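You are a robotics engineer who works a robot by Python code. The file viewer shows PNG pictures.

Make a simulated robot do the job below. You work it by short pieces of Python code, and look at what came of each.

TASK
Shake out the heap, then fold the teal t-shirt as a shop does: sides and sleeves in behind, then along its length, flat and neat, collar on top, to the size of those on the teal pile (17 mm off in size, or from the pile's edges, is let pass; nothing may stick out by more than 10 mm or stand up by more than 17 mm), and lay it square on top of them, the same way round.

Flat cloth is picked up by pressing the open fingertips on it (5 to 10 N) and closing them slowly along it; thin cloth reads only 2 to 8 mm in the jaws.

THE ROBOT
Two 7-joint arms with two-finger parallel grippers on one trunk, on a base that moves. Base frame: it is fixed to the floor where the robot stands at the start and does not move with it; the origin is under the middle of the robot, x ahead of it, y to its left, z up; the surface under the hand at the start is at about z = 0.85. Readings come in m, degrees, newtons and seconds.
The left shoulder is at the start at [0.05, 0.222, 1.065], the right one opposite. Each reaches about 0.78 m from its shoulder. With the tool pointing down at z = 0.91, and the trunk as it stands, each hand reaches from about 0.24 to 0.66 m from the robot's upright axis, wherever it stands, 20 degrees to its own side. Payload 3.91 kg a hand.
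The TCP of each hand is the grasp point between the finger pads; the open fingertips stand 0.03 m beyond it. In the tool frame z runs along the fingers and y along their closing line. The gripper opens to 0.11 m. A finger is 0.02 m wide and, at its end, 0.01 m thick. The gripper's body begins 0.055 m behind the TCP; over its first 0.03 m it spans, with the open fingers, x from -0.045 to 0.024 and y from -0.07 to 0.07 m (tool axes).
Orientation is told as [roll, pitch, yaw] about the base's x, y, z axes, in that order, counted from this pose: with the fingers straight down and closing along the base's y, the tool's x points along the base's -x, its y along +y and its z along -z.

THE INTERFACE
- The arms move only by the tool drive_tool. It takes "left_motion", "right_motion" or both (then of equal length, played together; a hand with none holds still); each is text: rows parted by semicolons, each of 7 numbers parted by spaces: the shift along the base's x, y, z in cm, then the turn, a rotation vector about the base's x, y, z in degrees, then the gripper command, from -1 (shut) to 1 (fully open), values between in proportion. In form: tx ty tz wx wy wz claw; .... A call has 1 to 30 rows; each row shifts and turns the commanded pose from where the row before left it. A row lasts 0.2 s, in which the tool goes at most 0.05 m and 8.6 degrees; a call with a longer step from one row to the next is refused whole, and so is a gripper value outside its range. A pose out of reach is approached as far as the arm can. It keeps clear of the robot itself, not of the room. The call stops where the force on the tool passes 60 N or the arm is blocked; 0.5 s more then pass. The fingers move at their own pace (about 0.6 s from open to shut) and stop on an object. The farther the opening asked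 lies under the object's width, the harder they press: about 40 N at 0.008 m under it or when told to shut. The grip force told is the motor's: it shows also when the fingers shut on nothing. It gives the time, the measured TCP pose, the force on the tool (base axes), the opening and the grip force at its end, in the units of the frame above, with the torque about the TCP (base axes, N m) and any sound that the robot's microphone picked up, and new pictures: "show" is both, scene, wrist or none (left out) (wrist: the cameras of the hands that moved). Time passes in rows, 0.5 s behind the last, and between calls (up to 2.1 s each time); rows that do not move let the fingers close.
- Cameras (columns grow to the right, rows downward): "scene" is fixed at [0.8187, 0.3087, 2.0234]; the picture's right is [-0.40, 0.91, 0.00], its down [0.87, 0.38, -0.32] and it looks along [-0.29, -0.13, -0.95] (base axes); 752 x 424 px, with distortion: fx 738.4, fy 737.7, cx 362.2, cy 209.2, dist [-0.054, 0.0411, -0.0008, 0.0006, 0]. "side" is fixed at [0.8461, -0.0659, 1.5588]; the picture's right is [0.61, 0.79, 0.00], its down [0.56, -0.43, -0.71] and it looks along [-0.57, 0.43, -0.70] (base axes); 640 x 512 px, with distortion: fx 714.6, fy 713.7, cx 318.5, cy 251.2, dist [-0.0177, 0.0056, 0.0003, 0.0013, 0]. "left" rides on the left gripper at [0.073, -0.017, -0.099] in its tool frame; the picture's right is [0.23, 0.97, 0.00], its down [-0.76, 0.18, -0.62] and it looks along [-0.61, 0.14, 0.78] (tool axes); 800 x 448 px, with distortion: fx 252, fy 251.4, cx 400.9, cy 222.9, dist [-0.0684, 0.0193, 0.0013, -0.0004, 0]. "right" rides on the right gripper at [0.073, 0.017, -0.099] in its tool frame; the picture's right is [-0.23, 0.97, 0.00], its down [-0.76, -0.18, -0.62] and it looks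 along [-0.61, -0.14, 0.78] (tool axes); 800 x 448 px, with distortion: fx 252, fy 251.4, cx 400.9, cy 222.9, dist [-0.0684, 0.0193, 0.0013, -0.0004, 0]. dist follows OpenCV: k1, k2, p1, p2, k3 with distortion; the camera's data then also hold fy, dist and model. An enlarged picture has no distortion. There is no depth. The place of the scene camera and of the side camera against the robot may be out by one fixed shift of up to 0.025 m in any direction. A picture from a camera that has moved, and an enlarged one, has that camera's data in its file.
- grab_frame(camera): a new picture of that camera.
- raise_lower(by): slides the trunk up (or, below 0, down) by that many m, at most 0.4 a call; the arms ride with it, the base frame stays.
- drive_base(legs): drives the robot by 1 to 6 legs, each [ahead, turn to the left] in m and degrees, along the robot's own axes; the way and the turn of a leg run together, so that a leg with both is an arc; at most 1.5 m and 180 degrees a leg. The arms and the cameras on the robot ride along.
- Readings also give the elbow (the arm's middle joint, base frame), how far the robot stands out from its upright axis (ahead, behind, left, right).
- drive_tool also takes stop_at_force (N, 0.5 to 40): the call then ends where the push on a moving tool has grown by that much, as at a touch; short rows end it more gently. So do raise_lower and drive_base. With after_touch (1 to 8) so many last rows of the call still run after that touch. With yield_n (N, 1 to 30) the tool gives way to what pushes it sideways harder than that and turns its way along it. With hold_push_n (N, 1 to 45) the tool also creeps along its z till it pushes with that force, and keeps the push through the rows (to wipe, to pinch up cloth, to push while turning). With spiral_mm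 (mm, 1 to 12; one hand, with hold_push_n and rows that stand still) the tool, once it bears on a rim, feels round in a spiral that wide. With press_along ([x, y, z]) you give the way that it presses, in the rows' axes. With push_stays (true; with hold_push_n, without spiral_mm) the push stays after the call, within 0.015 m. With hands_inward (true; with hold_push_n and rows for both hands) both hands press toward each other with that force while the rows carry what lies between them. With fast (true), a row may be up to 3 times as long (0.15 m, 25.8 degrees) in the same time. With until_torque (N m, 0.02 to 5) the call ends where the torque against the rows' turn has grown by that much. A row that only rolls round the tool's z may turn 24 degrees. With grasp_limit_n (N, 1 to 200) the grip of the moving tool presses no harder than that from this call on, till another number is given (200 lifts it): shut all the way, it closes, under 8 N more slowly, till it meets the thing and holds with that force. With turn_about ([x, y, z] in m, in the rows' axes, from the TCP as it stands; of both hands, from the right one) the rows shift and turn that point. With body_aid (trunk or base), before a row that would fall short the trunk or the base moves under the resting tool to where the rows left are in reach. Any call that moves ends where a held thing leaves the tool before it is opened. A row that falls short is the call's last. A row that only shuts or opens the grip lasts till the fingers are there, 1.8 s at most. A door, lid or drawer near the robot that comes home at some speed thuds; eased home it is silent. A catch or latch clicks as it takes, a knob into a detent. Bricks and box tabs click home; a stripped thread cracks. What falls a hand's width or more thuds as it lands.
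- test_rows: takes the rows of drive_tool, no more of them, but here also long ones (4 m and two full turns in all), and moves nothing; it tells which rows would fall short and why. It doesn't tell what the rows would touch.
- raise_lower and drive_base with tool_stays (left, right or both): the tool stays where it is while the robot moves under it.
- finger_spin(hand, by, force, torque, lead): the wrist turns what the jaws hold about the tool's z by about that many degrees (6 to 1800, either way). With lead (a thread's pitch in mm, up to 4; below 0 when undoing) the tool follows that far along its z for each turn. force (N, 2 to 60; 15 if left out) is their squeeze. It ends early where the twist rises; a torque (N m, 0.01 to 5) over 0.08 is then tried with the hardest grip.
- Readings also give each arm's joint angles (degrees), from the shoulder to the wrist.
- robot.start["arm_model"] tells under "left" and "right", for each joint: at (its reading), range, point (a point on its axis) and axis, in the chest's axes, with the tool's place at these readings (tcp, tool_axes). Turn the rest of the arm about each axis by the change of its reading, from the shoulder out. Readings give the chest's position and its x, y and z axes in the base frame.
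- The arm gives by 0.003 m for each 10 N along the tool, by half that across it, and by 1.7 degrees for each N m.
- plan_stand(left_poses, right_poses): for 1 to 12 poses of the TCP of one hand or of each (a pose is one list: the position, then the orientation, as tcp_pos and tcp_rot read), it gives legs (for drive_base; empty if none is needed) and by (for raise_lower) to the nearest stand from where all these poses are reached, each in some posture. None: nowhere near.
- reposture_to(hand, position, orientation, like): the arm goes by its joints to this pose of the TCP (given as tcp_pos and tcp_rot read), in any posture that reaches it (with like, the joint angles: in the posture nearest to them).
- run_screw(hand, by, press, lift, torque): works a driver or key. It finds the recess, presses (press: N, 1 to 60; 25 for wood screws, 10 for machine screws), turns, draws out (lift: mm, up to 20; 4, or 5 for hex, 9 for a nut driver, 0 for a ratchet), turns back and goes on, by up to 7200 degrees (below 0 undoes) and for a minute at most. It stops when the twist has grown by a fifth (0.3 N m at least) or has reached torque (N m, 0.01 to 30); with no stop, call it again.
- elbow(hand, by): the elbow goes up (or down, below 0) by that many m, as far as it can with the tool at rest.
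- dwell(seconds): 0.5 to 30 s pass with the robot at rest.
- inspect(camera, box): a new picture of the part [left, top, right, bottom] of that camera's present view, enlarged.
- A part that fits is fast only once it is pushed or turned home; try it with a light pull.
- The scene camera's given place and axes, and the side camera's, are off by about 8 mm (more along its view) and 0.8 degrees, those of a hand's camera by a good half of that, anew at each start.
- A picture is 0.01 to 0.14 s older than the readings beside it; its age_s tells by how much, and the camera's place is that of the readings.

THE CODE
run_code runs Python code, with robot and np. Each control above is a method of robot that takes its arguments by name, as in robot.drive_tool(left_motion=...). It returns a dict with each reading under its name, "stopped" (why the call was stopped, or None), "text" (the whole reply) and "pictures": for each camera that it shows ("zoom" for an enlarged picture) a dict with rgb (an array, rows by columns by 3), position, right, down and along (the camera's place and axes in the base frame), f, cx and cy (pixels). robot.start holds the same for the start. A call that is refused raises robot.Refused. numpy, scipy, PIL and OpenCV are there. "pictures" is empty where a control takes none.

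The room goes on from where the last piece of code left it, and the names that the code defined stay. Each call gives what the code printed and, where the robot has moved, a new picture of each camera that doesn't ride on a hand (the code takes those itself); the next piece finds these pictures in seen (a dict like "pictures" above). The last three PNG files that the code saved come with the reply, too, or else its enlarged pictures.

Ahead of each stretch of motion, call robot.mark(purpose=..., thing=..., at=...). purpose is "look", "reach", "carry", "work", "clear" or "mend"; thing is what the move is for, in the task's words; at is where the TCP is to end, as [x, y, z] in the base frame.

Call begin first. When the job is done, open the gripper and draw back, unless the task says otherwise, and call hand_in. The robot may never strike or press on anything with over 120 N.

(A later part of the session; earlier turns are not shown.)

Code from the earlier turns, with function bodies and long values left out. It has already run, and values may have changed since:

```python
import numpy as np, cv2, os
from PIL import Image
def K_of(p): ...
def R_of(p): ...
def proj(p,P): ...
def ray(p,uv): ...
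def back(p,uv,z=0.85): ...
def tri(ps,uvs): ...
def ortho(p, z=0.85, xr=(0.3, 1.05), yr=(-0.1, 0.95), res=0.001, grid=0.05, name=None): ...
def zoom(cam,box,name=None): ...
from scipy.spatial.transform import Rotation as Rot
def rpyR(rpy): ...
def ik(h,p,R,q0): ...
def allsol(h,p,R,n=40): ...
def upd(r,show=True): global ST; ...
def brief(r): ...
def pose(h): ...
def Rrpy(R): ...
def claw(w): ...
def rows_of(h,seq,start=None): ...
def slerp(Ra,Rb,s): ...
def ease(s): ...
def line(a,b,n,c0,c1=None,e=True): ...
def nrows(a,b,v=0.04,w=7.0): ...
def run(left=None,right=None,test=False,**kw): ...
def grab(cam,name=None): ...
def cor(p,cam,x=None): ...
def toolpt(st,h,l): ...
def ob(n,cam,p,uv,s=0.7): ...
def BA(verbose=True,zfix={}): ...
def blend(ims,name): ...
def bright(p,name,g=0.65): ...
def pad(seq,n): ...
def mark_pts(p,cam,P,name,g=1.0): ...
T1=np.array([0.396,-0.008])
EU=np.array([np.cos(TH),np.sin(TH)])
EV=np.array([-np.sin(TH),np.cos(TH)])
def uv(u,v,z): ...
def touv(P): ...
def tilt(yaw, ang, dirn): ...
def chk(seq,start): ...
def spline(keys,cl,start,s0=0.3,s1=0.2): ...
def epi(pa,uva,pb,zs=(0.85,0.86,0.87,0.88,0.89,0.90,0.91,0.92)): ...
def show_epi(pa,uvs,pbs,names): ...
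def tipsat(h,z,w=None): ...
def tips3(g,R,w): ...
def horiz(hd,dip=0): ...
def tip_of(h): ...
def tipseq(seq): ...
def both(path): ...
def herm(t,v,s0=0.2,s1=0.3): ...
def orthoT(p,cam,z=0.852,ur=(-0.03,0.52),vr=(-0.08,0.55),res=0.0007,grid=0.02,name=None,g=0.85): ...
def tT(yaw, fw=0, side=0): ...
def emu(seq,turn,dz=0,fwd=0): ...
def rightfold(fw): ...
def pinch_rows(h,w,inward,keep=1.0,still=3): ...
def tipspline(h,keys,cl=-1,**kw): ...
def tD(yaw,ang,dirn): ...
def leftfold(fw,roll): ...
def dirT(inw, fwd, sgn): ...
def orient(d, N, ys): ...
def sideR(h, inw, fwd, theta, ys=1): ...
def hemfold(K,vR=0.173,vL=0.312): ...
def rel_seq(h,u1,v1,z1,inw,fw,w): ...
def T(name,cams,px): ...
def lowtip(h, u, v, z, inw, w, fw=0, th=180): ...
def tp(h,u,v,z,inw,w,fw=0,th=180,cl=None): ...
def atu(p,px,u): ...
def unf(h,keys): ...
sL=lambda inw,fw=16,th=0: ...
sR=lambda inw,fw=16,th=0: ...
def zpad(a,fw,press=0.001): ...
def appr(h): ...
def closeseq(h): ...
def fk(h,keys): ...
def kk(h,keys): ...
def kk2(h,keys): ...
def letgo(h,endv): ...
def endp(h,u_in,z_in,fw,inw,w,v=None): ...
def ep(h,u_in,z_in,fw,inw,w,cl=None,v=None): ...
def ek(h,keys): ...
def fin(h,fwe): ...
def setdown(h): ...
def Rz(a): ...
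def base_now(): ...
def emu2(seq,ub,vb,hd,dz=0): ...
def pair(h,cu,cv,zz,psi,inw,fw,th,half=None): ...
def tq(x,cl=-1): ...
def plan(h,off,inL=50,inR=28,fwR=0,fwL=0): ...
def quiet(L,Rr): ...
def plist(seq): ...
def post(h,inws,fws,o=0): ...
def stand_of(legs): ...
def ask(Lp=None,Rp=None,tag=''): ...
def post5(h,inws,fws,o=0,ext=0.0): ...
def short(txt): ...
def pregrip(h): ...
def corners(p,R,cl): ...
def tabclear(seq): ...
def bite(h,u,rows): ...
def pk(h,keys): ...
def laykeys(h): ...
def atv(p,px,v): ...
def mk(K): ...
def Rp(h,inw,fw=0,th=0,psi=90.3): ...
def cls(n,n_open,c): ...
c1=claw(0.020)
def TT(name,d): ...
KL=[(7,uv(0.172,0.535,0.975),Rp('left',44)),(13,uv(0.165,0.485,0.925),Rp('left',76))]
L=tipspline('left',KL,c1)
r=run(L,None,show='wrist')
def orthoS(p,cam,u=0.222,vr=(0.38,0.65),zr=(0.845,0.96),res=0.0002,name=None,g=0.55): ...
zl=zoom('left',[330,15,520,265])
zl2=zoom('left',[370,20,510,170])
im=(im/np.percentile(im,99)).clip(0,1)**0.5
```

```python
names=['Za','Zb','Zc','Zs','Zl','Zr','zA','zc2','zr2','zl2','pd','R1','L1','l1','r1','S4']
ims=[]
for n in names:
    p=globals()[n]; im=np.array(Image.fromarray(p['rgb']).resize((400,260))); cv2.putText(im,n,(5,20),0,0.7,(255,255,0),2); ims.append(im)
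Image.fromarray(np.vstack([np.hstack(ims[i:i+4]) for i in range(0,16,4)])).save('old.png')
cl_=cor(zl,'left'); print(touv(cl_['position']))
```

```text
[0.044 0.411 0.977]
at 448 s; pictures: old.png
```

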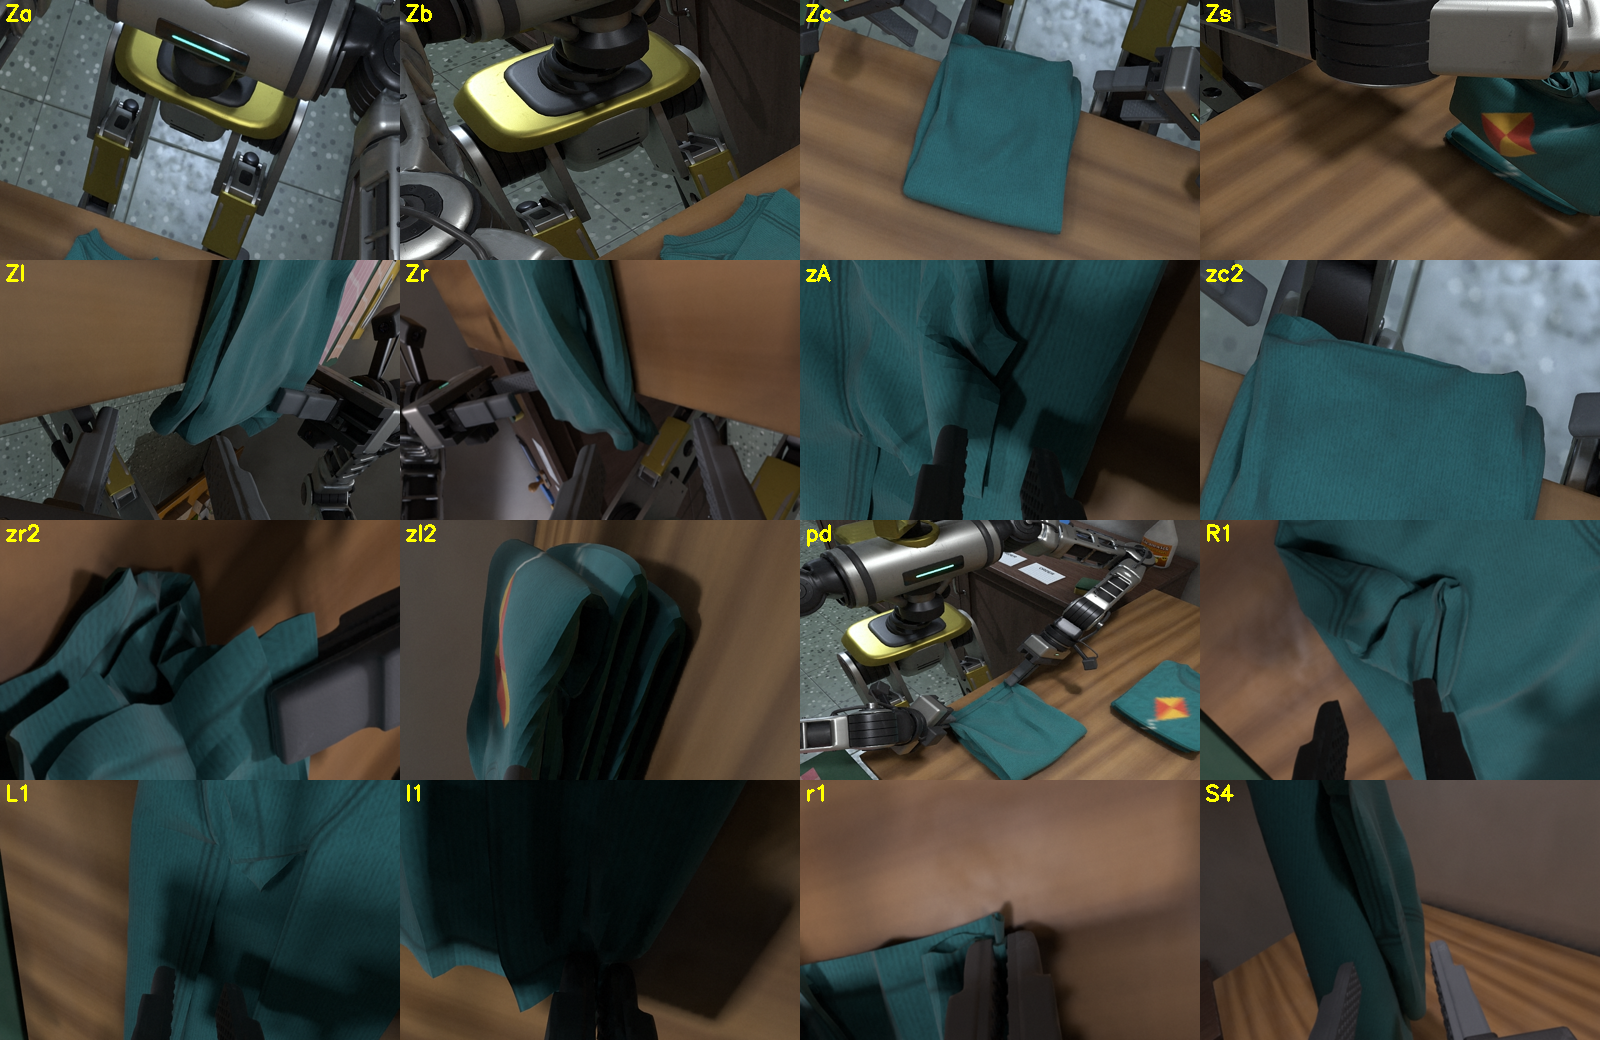

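```python
Rc=pose('right')[1]
def Rdown(camdir_deg,lean=(0,0)):
    # fingers down; tool x (camera side) points along the table-frame direction camdir (0=+u, 90=+v)
    a=np.radians(camdir_deg); x2=np.cos(a)*EU+np.sin(a)*EV
    x=np.array([x2[0],x2[1],0.]); zt=np.array([0,0,-1.]); y=np.cross(zt,x)
    R0=np.column_stack([x,y,zt])
    eu=np.array([EU[0],EU[1],0.]); ev=np.array([EV[0],EV[1],0.])
    # lean: fingers point toward +u by lean[0], toward +v by lean[1]
    return Rot.from_rotvec(np.radians(-lean[0])*ev+np.radians(lean[1])*eu).as_matrix()@R0
print(np.round(Rdown(-90),2)); print(np.round(Rc,2)); print(np.round(Rdown(0,(10,0))[:,2],2),np.round(Rdown(0,(0,10))[:,2],2),EU,EV)
c3=claw(0.03)
KR=[(8,uv(0.372,0.545,0.985),Rdown(-25)),(12,uv(0.370,0.560,0.945),Rdown(0))]
R=tipspline('right',KR,c3)
print(chk(R,pose('right')),short(quiet(None,R)))
KR2=KR+[(16,uv(0.374,0.562,0.906),Rdown(0))]
print(short(quiet(None,tipspline('right',KR2,c3))))
```

```text
[[ 0.1  -0.99  0.  ]
 [-0.99 -0.1   0.  ]
 [ 0.    0.   -1.  ]]
[[ 0.1  -1.   -0.  ]
 [-0.99 -0.1   0.06]
 [-0.06 -0.   -1.  ]]
[ 0.17  0.02 -0.98] [-0.02  0.17 -0.98] [0.995 0.105] [-0.105  0.995]
(12, np.float64(0.0135), np.float64(8.17)) ['OK']
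['OK']
at 448 s; pictures: scene, side
```

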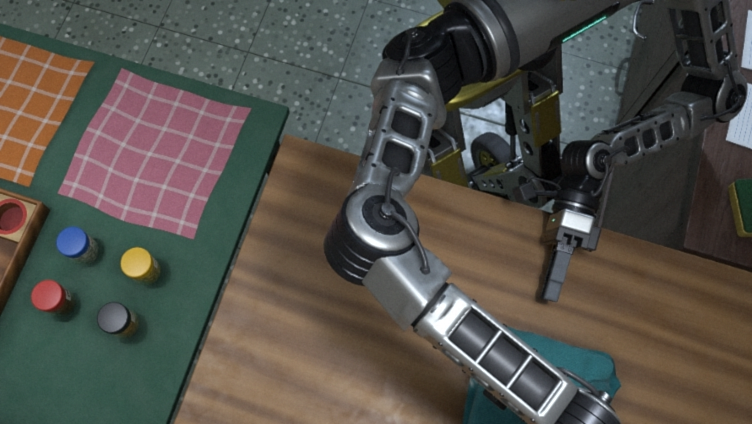

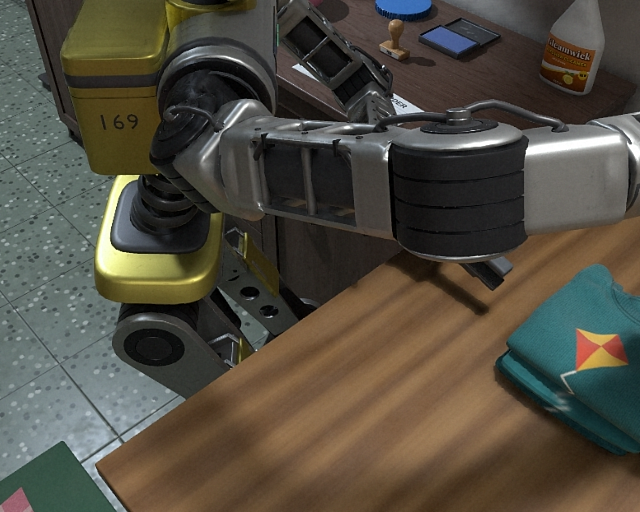

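```python
robot.mark(purpose='reach',thing='raised far shoulder of the teal t-shirt',at=[float(x) for x in uv(0.370,0.560,0.98)])
KR=[(8,uv(0.374,0.545,0.988),Rdown(-25)),(12,uv(0.372,0.560,0.955),Rdown(0))]
R=tipspline('right',KR,c3)
L=[(*pose('left'),claw(0.08))]*len(R)
r=run(L,R,show='wrist')
bright(r['pictures']['right'],'R.png',0.7)
zl=zoom('left',[330,15,520,265]); orthoS(zl,'left',name='s.png',zr=(0.86,0.975))
orthoT(r['pictures']['right'],'right',z=0.92,ur=(0.18,0.44),vr=(0.38,0.66),res=0.0004,name='o.png')
```

```text
t 450.6 stopped: None
  left [0.4809, 0.488, 0.9319] [-76.1, 0.0, 96.6] F [-1.1, -0.3, -0.6] w 0.0801 g 0.2 q [41, 9, -83, 112, -16, -52, 149]
  right [0.7068, 0.5876, 0.9848] [0.2, 0.1, -173.7] F [0.8, -0.1, 2.9] w 0.0298 g 0.1 q [107, 34, -120, 59, -68, 81, 68]
  base [0.1379, 0.2883, 55.4] chest [0.1348, 0.2864, 1.1446] ["left joints allow a turn about the tool's z of: [360.0, -60.0]", "right joints allow a turn about the tool's z of: [110.0, -240.0]", 'stops so far: 1']
at 451 s; pictures: scene, side, R.png, s.png, o.png
```

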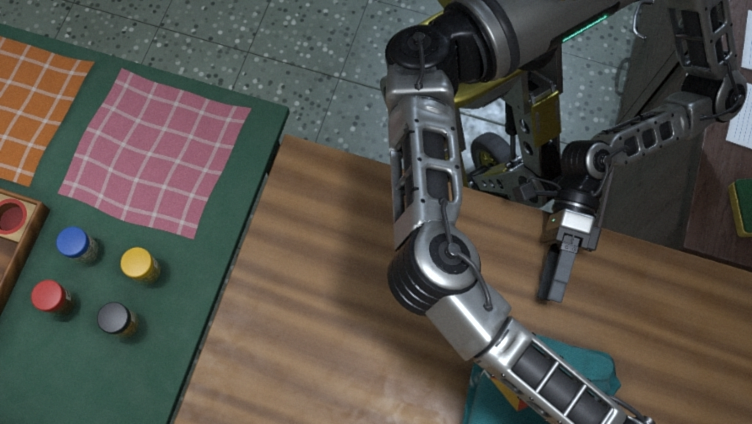

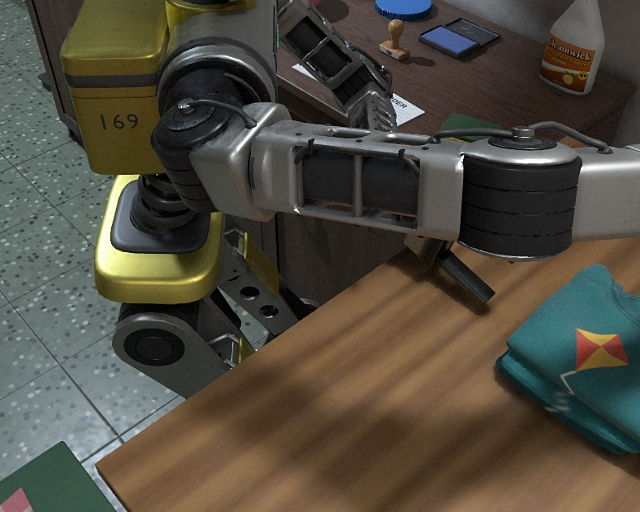

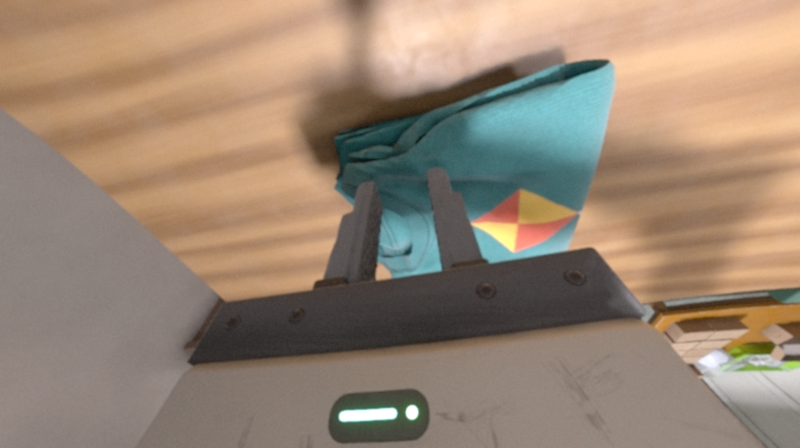

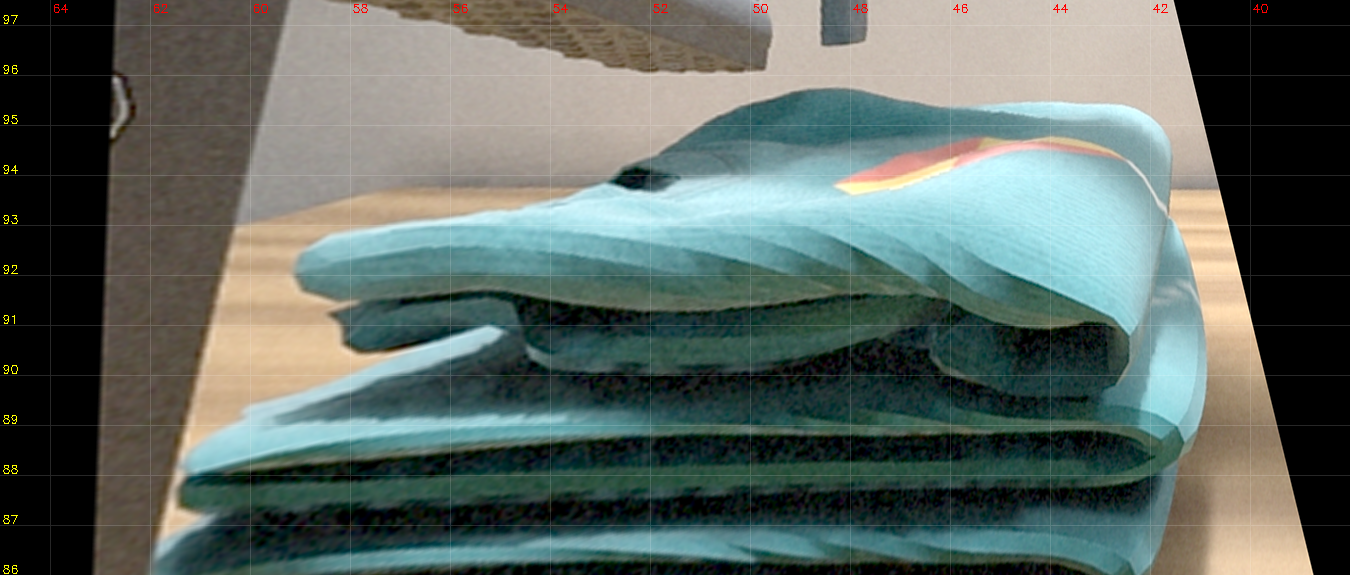

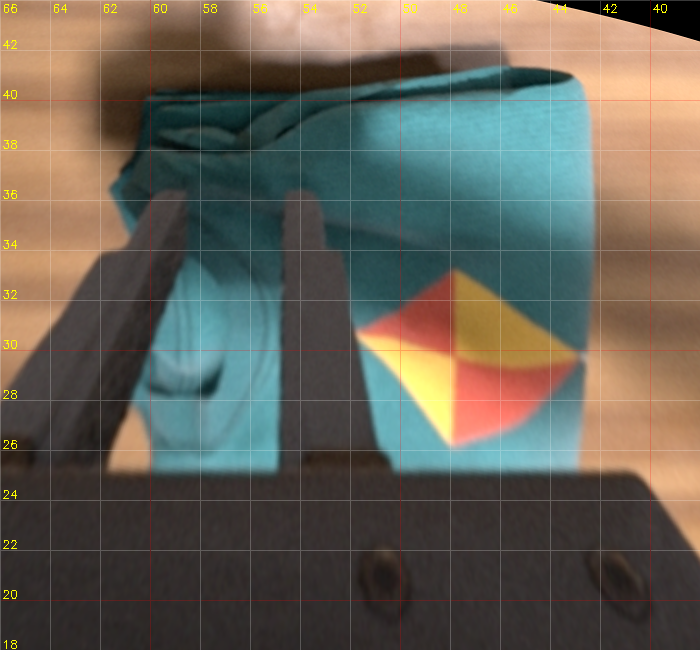

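```python
zr=zoom('right',[320,90,480,210]); bright(zr,'zr.png',0.55)
zr2=zoom('right',[440,40,630,150]); bright(zr2,'zr2.png',0.55)
print(touv(cor(zr,'right')['position']))
```

```text
[0.448 0.545 1.085]
at 451 s; pictures: zr.png, zr2.png
```

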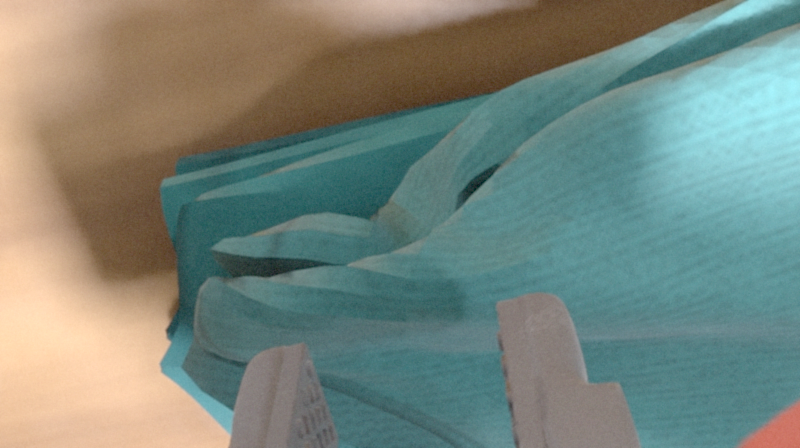

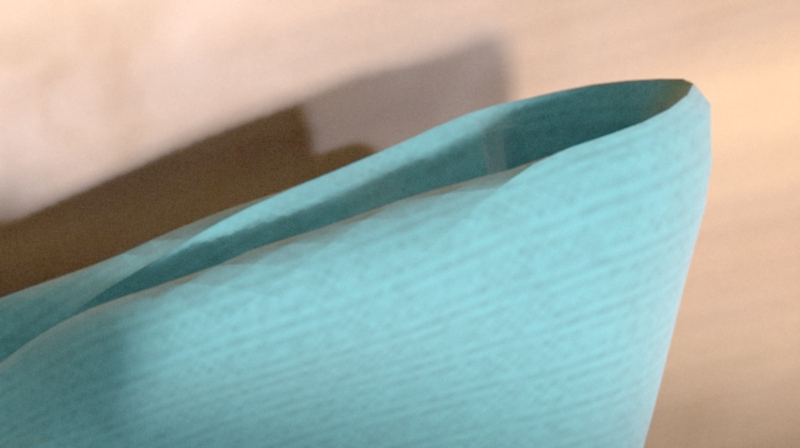

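```python
def tips_at(Rm,c,w):
    y=Rm[:,1]; return [np.round(touv(c+s*y*w/2),4).tolist() for s in (-1,1)]
wL,wR=0.036,0.034
for lean in ((0,-8),(8,-8),(12,-8),(15,-5),(10,0),(15,0)):
    RR=Rdown(0,lean)
    KL=[(6,uv(0.180,0.560,0.922),Rp('left',76)),(9,uv(0.200,0.582,0.9205),Rp('left',76)),(13,uv(0.243,0.582,0.9205),Rp('left',76)),(16,uv(0.243,0.582,0.911),Rp('left',76)),(22,uv(0.243,0.622,0.915),Rp('left',76))]
    KR=[(6,uv(0.370,0.590,0.950),RR),(9,uv(0.370,0.594,0.945),RR),(13,uv(0.380,0.594,0.903),RR),(16,uv(0.380,0.594,0.903),RR),(22,uv(0.381,0.634,0.91),RR)]
    L=tipspline('left',KL,claw(wL)); R=tipspline('right',KR,claw(wR))
    print(lean,short(quiet(L,R)),tabclear(L).min())
```

```text
(0, -8) ['right hand: row 19, 20, 21, 22 (row 19: the arm is stretched; short by 0.007 m and 0.0 degrees'] 0.014
(8, -8) ['OK'] 0.014
(12, -8) ['OK'] 0.014
(15, -5) ['OK'] 0.014
(10, 0) ['OK'] 0.014
(15, 0) ['OK'] 0.014
at 451 s; pictures: scene, side
```

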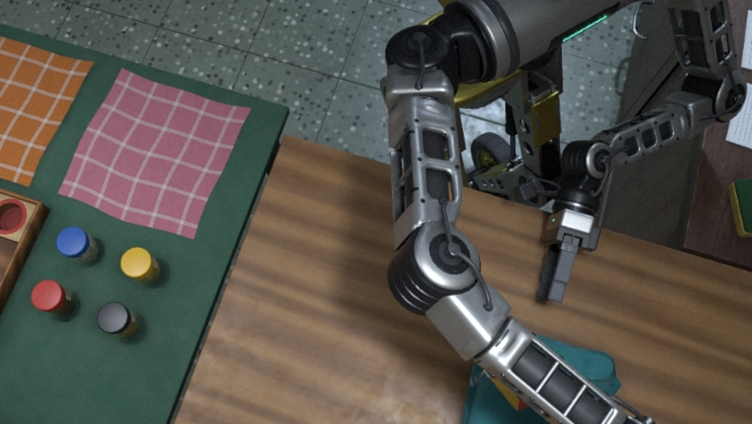

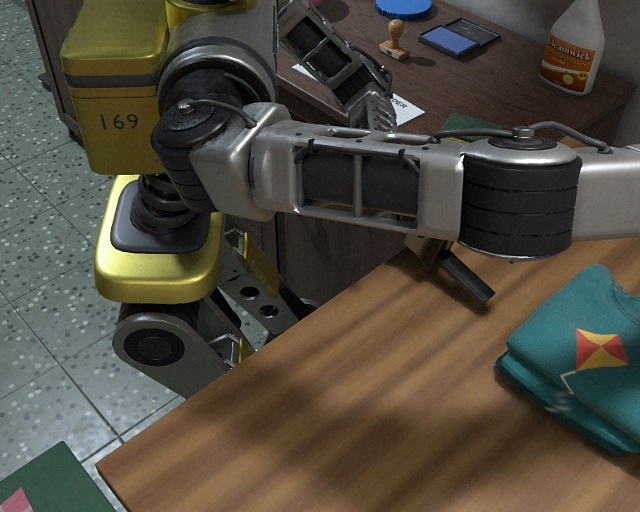

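```python
RR=Rdown(0,(9,-8))
KL=[(5,uv(0.178,0.558,0.923),Rp('left',76)),(8,uv(0.198,0.582,0.9205),Rp('left',76))]
KR=[(8,uv(0.368,0.594,0.949),RR)]
L=tipspline('left',KL,claw(wL)); R=tipspline('right',KR,claw(wR))
robot.mark(purpose='reach',thing='shoulders of the teal t-shirt',at=[float(x) for x in L[-1][0]])
r=run(L,R,show='wrist')
bright(r['pictures']['left'],'L.png',0.6)
zl=zoom('left',[330,0,560,250]); orthoS(zl,'left',u=0.225,name='s.png',vr=(0.48,0.66),zr=(0.86,0.96),res=0.00015)
zr=zoom('right',[320,90,520,230]); bright(zr,'zr.png',0.55)
print(touv(cor(zl,'left')['position']))
```

```text
t 453.4 stopped: None
  left [0.5024, 0.5881, 0.9271] [-76.1, 0.0, 96.1] F [-1.2, -0.7, 2.0] w 0.0354 g 0.0 q [46, 16, -76, 103, -4, -36, 144]
  right [0.695, 0.6251, 0.979] [7.9, 8.9, -173.5] F [0.3, -1.4, 0.9] w 0.0338 g 0.1 q [105, 22, -123, 50, -73, 84, 73]
  base [0.1379, 0.2883, 55.4] chest [0.1348, 0.2864, 1.1436] ["left joints allow a turn about the tool's z of: [360.0, -90.0]", "right joints allow a turn about the tool's z of: [100.0, -240.0]", 'stops so far: 1']
[0.075 0.51  0.972]
at 453 s; pictures: scene, side, L.png, s.png, zr.png
```

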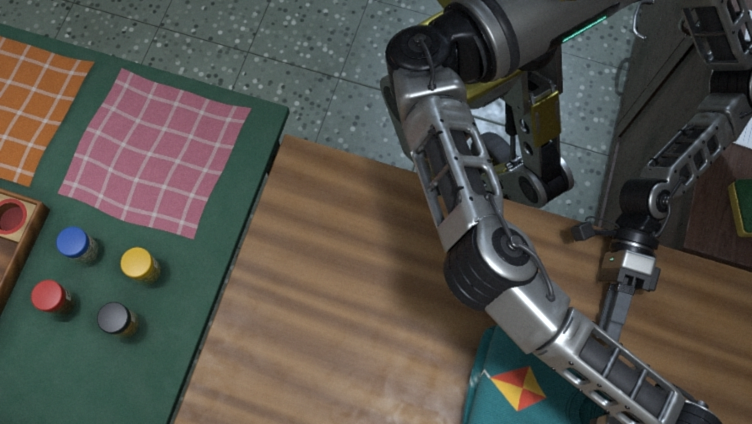

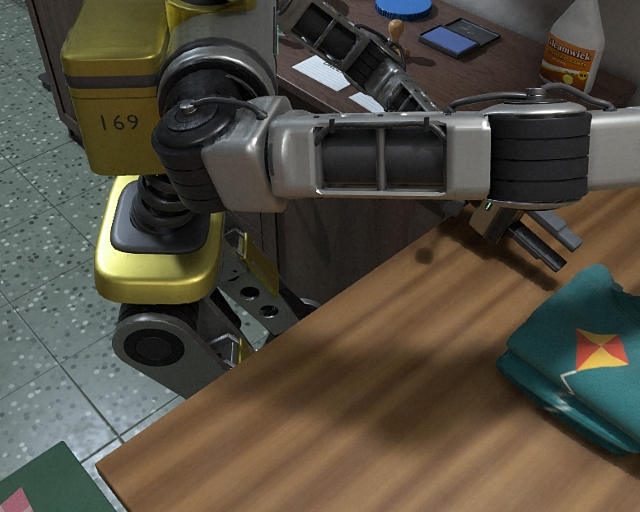

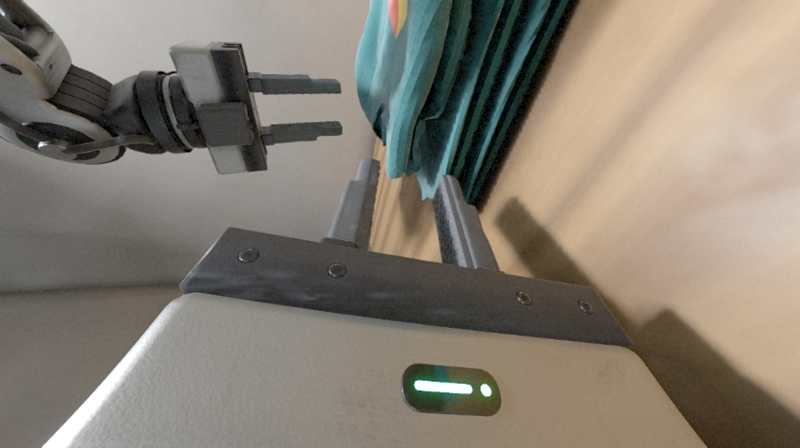

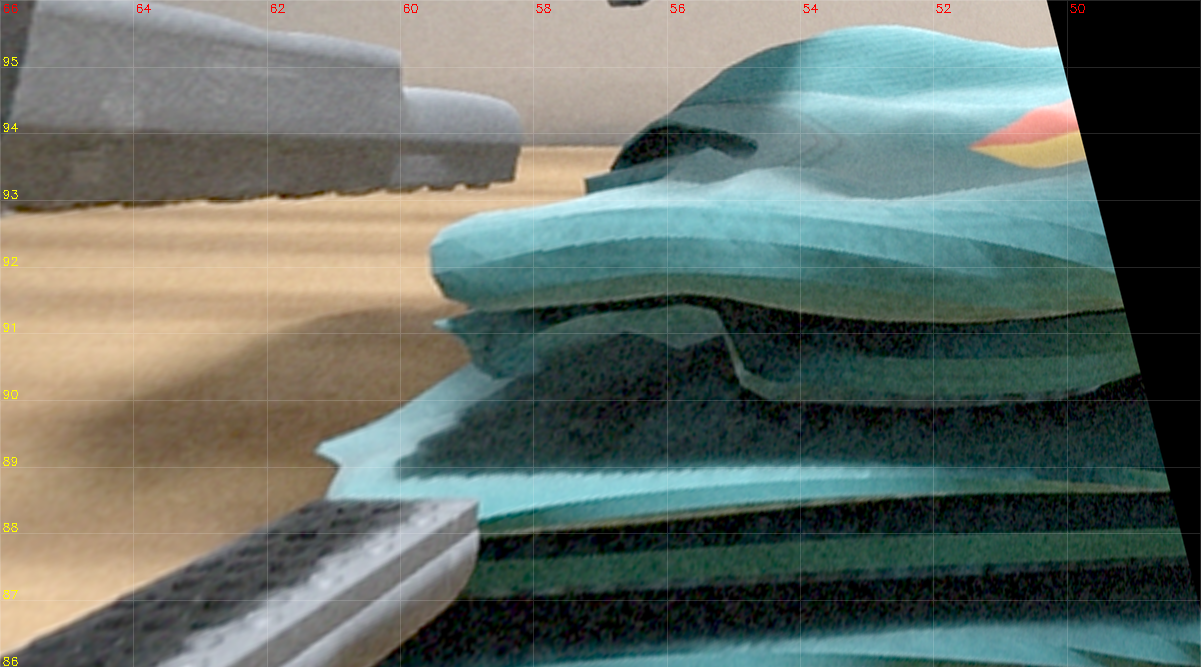

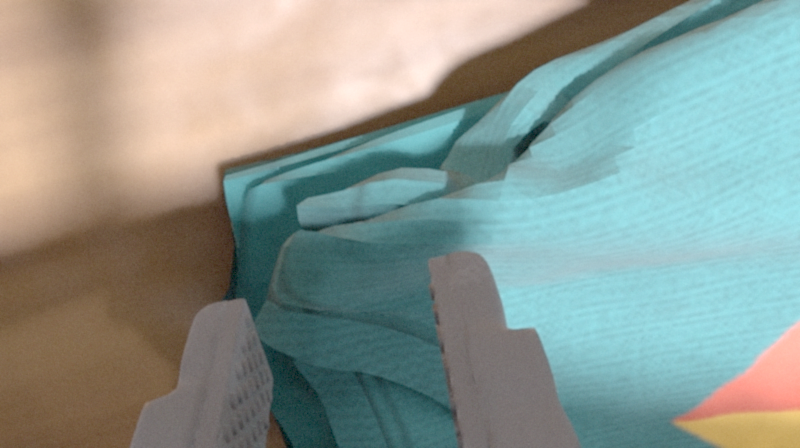

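```python
zrc=cor(zr,'right'); print(touv(zrc['position']))
for nm,px,zs__ in (('sh corner',(292,235),(0.915,0.925)),('sh edge',(272,285),(0.912,0.92)),('neck',(254,320),(0.905,0.915)),('hem corner',(298,212),(0.90,0.912)),('kink',(445,172),(0.905,0.915)),('top edge',(505,178),(0.925,0.937)),('pile corner',(226,175),(0.875,0.885))):
    print(nm,[np.round(touv(back(zrc,px,z_)),4).ravel().tolist() for z_ in zs__])
P,Rm=pose('right'); print(tips_at(Rm,tip_of('right'),wR))
```

```text
[0.424 0.597 1.091]
sh corner [[0.3784, 0.6025, 0.915], [0.381, 0.6022, 0.925]]
sh edge [[0.3674, 0.6103, 0.912], [0.3699, 0.6098, 0.92]]
neck [[0.3577, 0.6177, 0.905], [0.3612, 0.6167, 0.915]]
hem corner [[0.3796, 0.6, 0.9], [0.3823, 0.5999, 0.912]]
kink [[0.3807, 0.5641, 0.905], [0.383, 0.5659, 0.915]]
top edge [[0.3808, 0.5554, 0.925], [0.3839, 0.5584, 0.937]]
pile corner [[0.3882, 0.6163, 0.875], [0.3899, 0.6155, 0.885]]
[[0.3684, 0.6111, 0.9473], [0.368, 0.5775, 0.952]]
at 453 s; pictures: none, as the robot has not moved
```

```python
wR=0.036
KL=[(2,uv(0.210,0.578,0.9185),Rp('left',76)),(6,uv(0.244,0.577,0.9185),Rp('left',76))]
KR=[(2,uv(0.369,0.596,0.936),RR),(6,uv(0.377,0.596,0.905),RR)]
L=tipspline('left',KL,claw(wL)); R=tipspline('right',KR,claw(wR))
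robot.mark(purpose='reach',thing='shoulders of the teal t-shirt',at=[float(x) for x in L[-1][0]])
r=run(L,R,show='wrist',stop_at_force=10)
print([touv(tip_of(h)) for h in ('left','right')])
zl=zoom('left',[300,0,560,260]); bright(zl,'zl.png',0.55)
zr=zoom('right',[300,90,520,250]); bright(zr,'zr.png',0.55)
```

```text
t 455.7 stopped: None
  left [0.5499, 0.5883, 0.9267] [-76.1, 0.1, 96.1] F [-1.1, -2.2, 1.4] w 0.0354 g 0.0 q [49, 8, -76, 91, -3, -33, 144]
  right [0.7036, 0.6273, 0.9346] [7.9, 8.9, -173.5] F [-1.6, -0.3, 0.1] w 0.0368 g 0.1 q [100, 21, -123, 46, -74, 80, 71]
  base [0.1379, 0.2883, 55.4] chest [0.1348, 0.2864, 1.1447] ["left joints allow a turn about the tool's z of: [360.0, -80.0]", "right joints allow a turn about the tool's z of: [100.0, -240.0]", 'stops so far: 1']
[array([0.245, 0.577, 0.919]), array([0.377, 0.596, 0.905])]
at 458 s; pictures: scene, side, zl.png, zr.png
```

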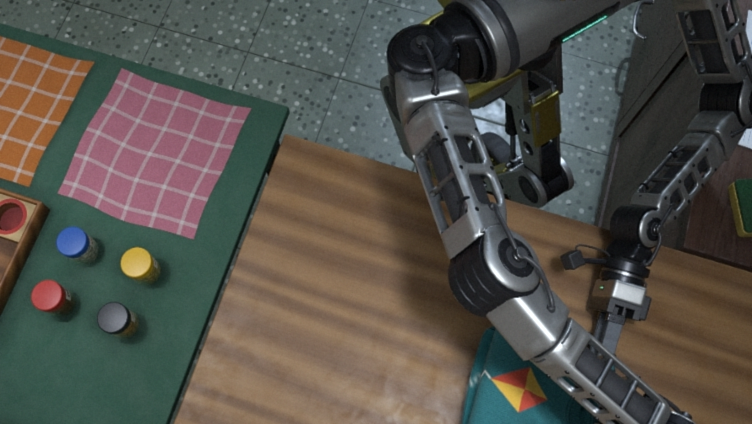

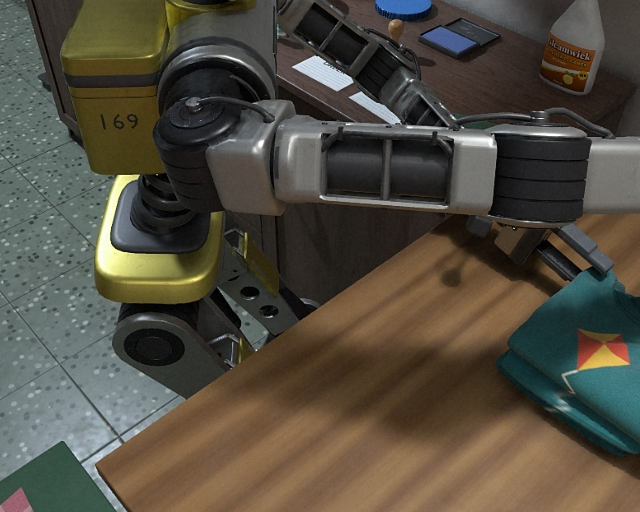

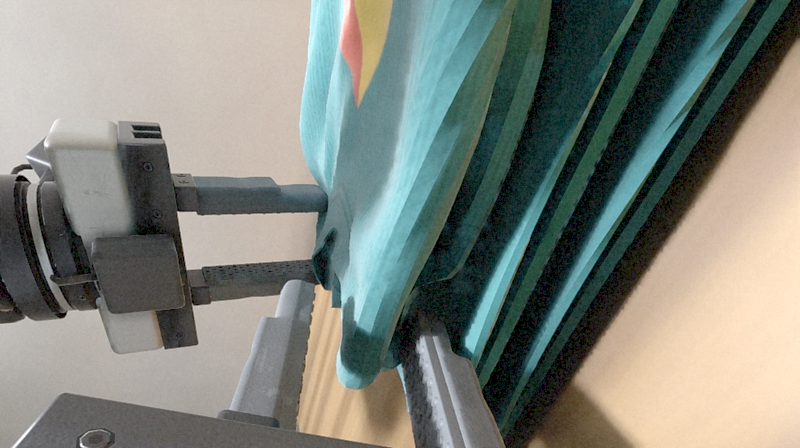

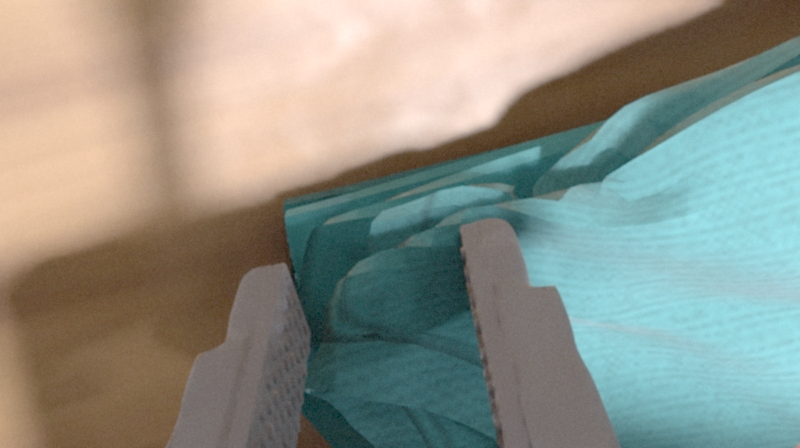

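```python
KL=[(5,uv(0.245,0.577,0.909),Rp('left',76)),(7,uv(0.245,0.577,0.909),Rp('left',76))]
KR=[(2,uv(0.378,0.596,0.902),RR),(7,uv(0.378,0.597,0.901),RR)]
L=tipspline('left',KL,([0,6,7],[claw(wL),-1,-1])); R=tipspline('right',KR,([0,1,6,7],[claw(wR),claw(wR),-1,-1]))
robot.mark(purpose='work',thing='draw the slack out of the teal t-shirt by its shoulders',at=[float(x) for x in uv(0.215,0.612,0.92)])
r=run(L,R,show='wrist',grasp_limit_n=15)
print([touv(tip_of(h)) for h in ('left','right')])
zl=zoom('left',[300,0,560,260]); bright(zl,'zl.png',0.55)
zr=zoom('right',[300,90,520,250]); bright(zr,'zr.png',0.55)
z=zoom('side',[470,270,640,480]); bright(z,'z.png',0.8)
```

```text
t 461.6 stopped: None
  left [0.55, 0.5879, 0.916] [-75.5, -0.4, 96.3] F [0.3, 0.5, 0.7] w 0.006 g 15.7 q [48, 8, -76, 90, -4, -33, 144]
  right [0.7044, 0.6289, 0.9305] [8.3, 9.1, -173.6] F [-0.8, 0.4, 2.1] w 0.0036 g 16.6 q [99, 20, -123, 44, -74, 80, 71]
  base [0.1379, 0.2883, 55.4] chest [0.1347, 0.2863, 1.1447] ["left joints allow a turn about the tool's z of: [360.0, -80.0]", "right joints allow a turn about the tool's z of: [100.0, -240.0]", 'stops so far: 1']
[array([0.244, 0.577, 0.908]), array([0.378, 0.597, 0.901])]
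at 462 s; pictures: scene, side, zl.png, zr.png, z.png
```

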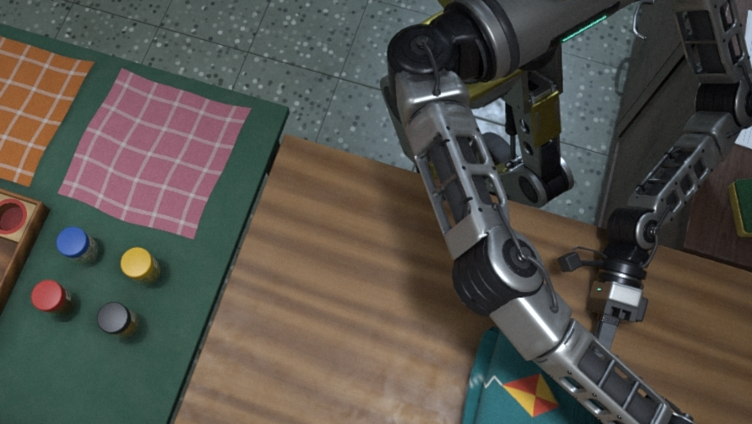

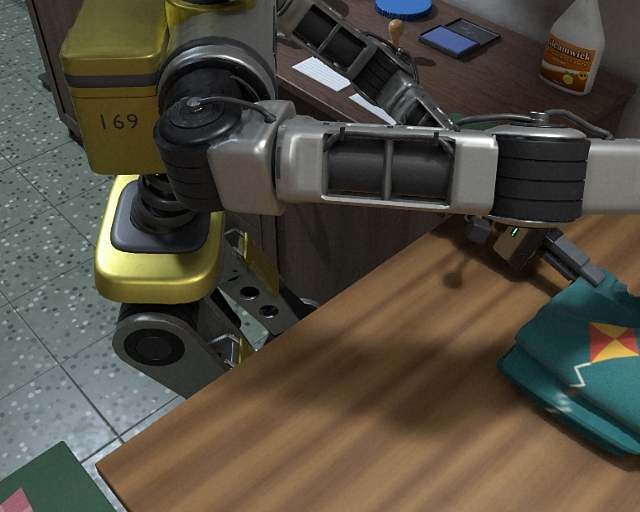

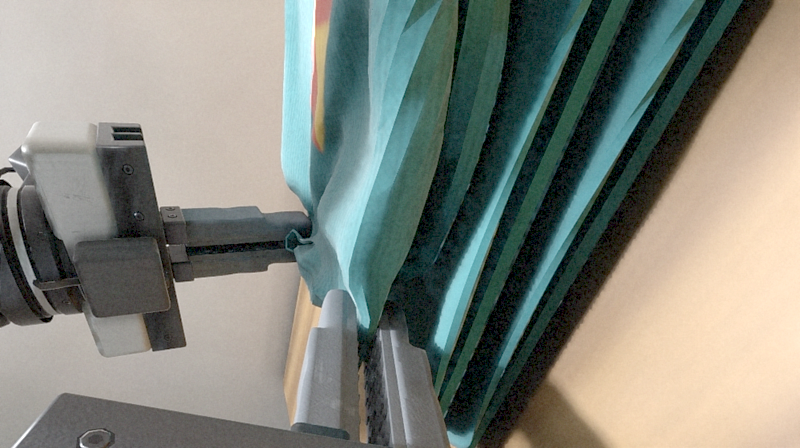

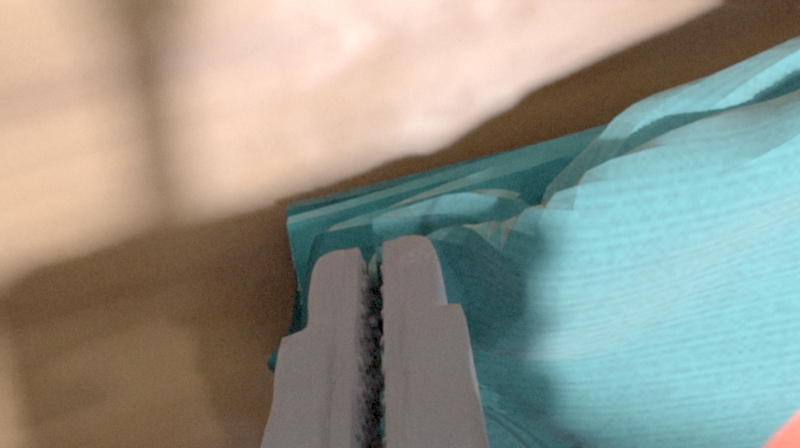

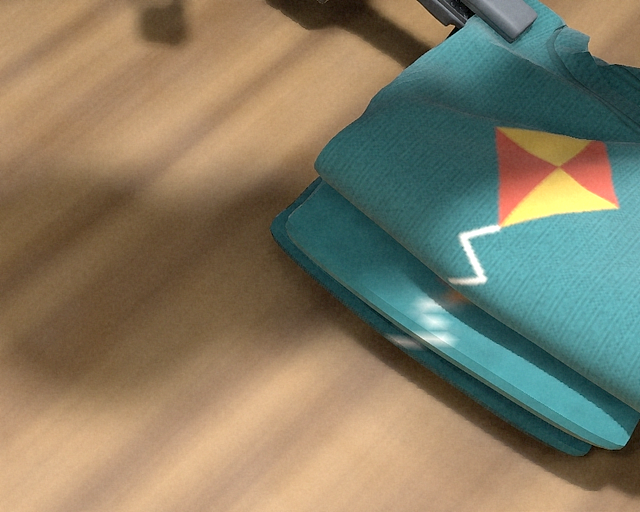

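```python
zc=cor(z,'side')
for nm,px,zz in (('kite bottom',(499,226),0.923),('kite near',(497,127),0.923),('kite far',(619,208),0.923),('kite top',(605,143),0.912),('fold near',(316,165),0.905),('fold mid',(470,300),0.905),('fold far',(635,412),0.905),('p2 near',(286,222),0.876),('p2 far',(618,447),0.876),('p1 near',(271,228),0.858),('p1 far',(583,455),0.858)):
    print(nm,np.round(touv(back(zc,px,zz)),4).tolist())
z2=zoom('scene',[440,310,640,424]); orthoT(z2,'scene',z=0.91,ur=(0.19,0.39),vr=(0.38,0.60),res=0.0003,name='o.png')
pl2=grab('left'); orthoS(zoom('left',[340,0,560,230]),'left',u=0.225,name='s.png',vr=(0.48,0.66),zr=(0.86,0.96),res=0.00015)
```

```text
kite bottom [[0.3061, 0.4532, 0.923]]
kite near [[0.2736, 0.5033, 0.923]]
kite far [[0.3376, 0.5024, 0.923]]
kite top [[0.3111, 0.5431, 0.912]]
fold near [[0.2229, 0.4354, 0.905]]
fold mid [[0.3157, 0.4232, 0.905]]
fold far [[0.3946, 0.4259, 0.905]]
p2 near [[0.2242, 0.419, 0.876]]
p2 far [[0.396, 0.4274, 0.876]]
p1 near [[0.2155, 0.4238, 0.858]]
p1 far [[0.3861, 0.4258, 0.858]]
at 462 s; pictures: o.png, s.png
```

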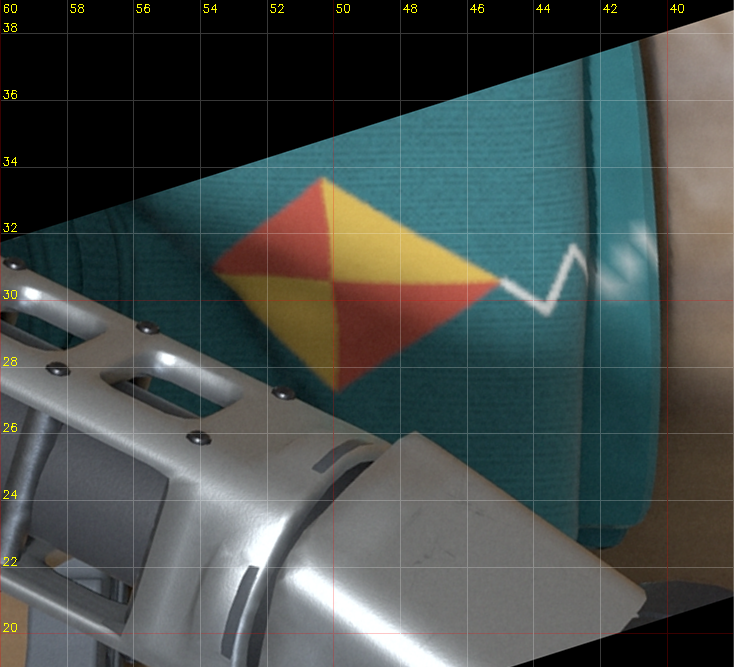

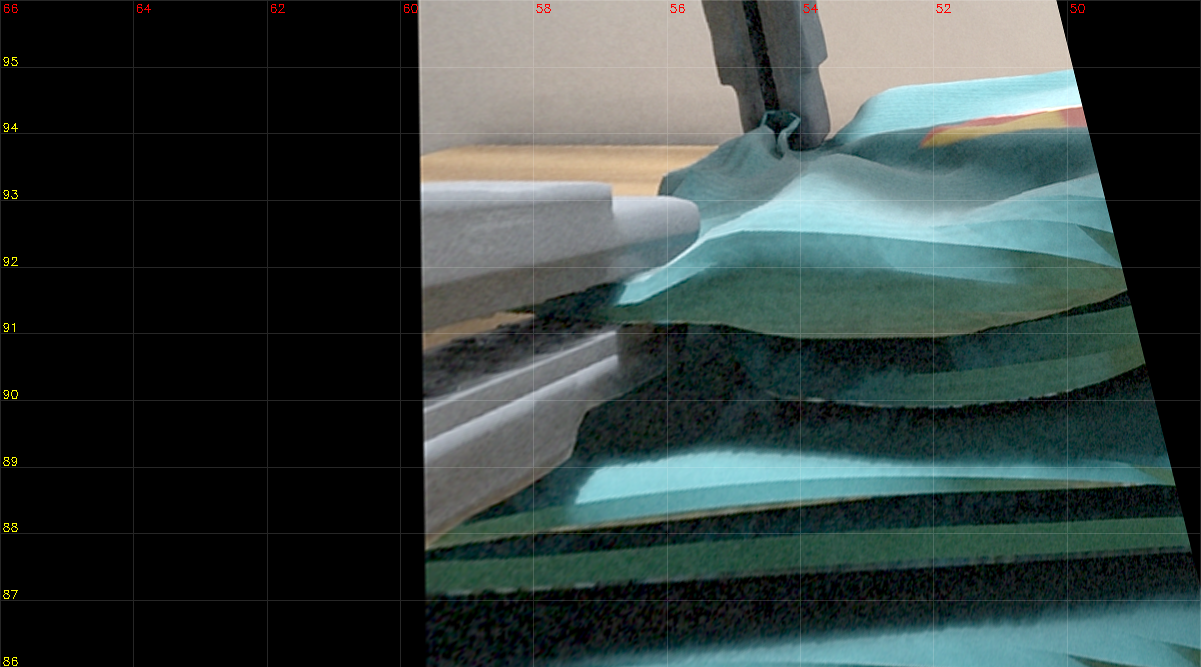

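```python
KL=[(6,uv(0.243,0.606,0.909),Rp('left',76))]
KR=[(6,uv(0.380,0.606,0.908),RR)]
L=tipspline('left',KL,-1); R=tipspline('right',KR,-1)
r=run(L,R,show='wrist')
print([touv(tip_of(h)) for h in ('left','right')])
zl=zoom('left',[300,0,560,260]); bright(zl,'zl.png',0.55)
bright(r['pictures']['right'],'R.png',0.6)
z=zoom('side',[470,260,640,470]); bright(z,'z.png',0.8)
```

```text
t 463.7 stopped: None
  left [0.5459, 0.6164, 0.9165] [-76.1, 0.0, 96.3] F [-0.7, -0.1, -0.2] w 0.006 g 16.1 q [50, 10, -76, 89, -1, -29, 145]
  right [0.7056, 0.6381, 0.9362] [7.9, 8.8, -173.1] F [-0.2, -3.4, -0.1] w 0.0034 g 15.5 q [98, 18, -122, 40, -73, 82, 68]
  base [0.1379, 0.2883, 55.4] chest [0.1349, 0.2864, 1.1431] ["left joints allow a turn about the tool's z of: [360.0, -90.0]", "right joints allow a turn about the tool's z of: [100.0, -240.0]", 'stops so far: 1']
[array([0.243, 0.605, 0.909]), array([0.38 , 0.606, 0.907])]
at 466 s; pictures: scene, side, zl.png, R.png, z.png
```

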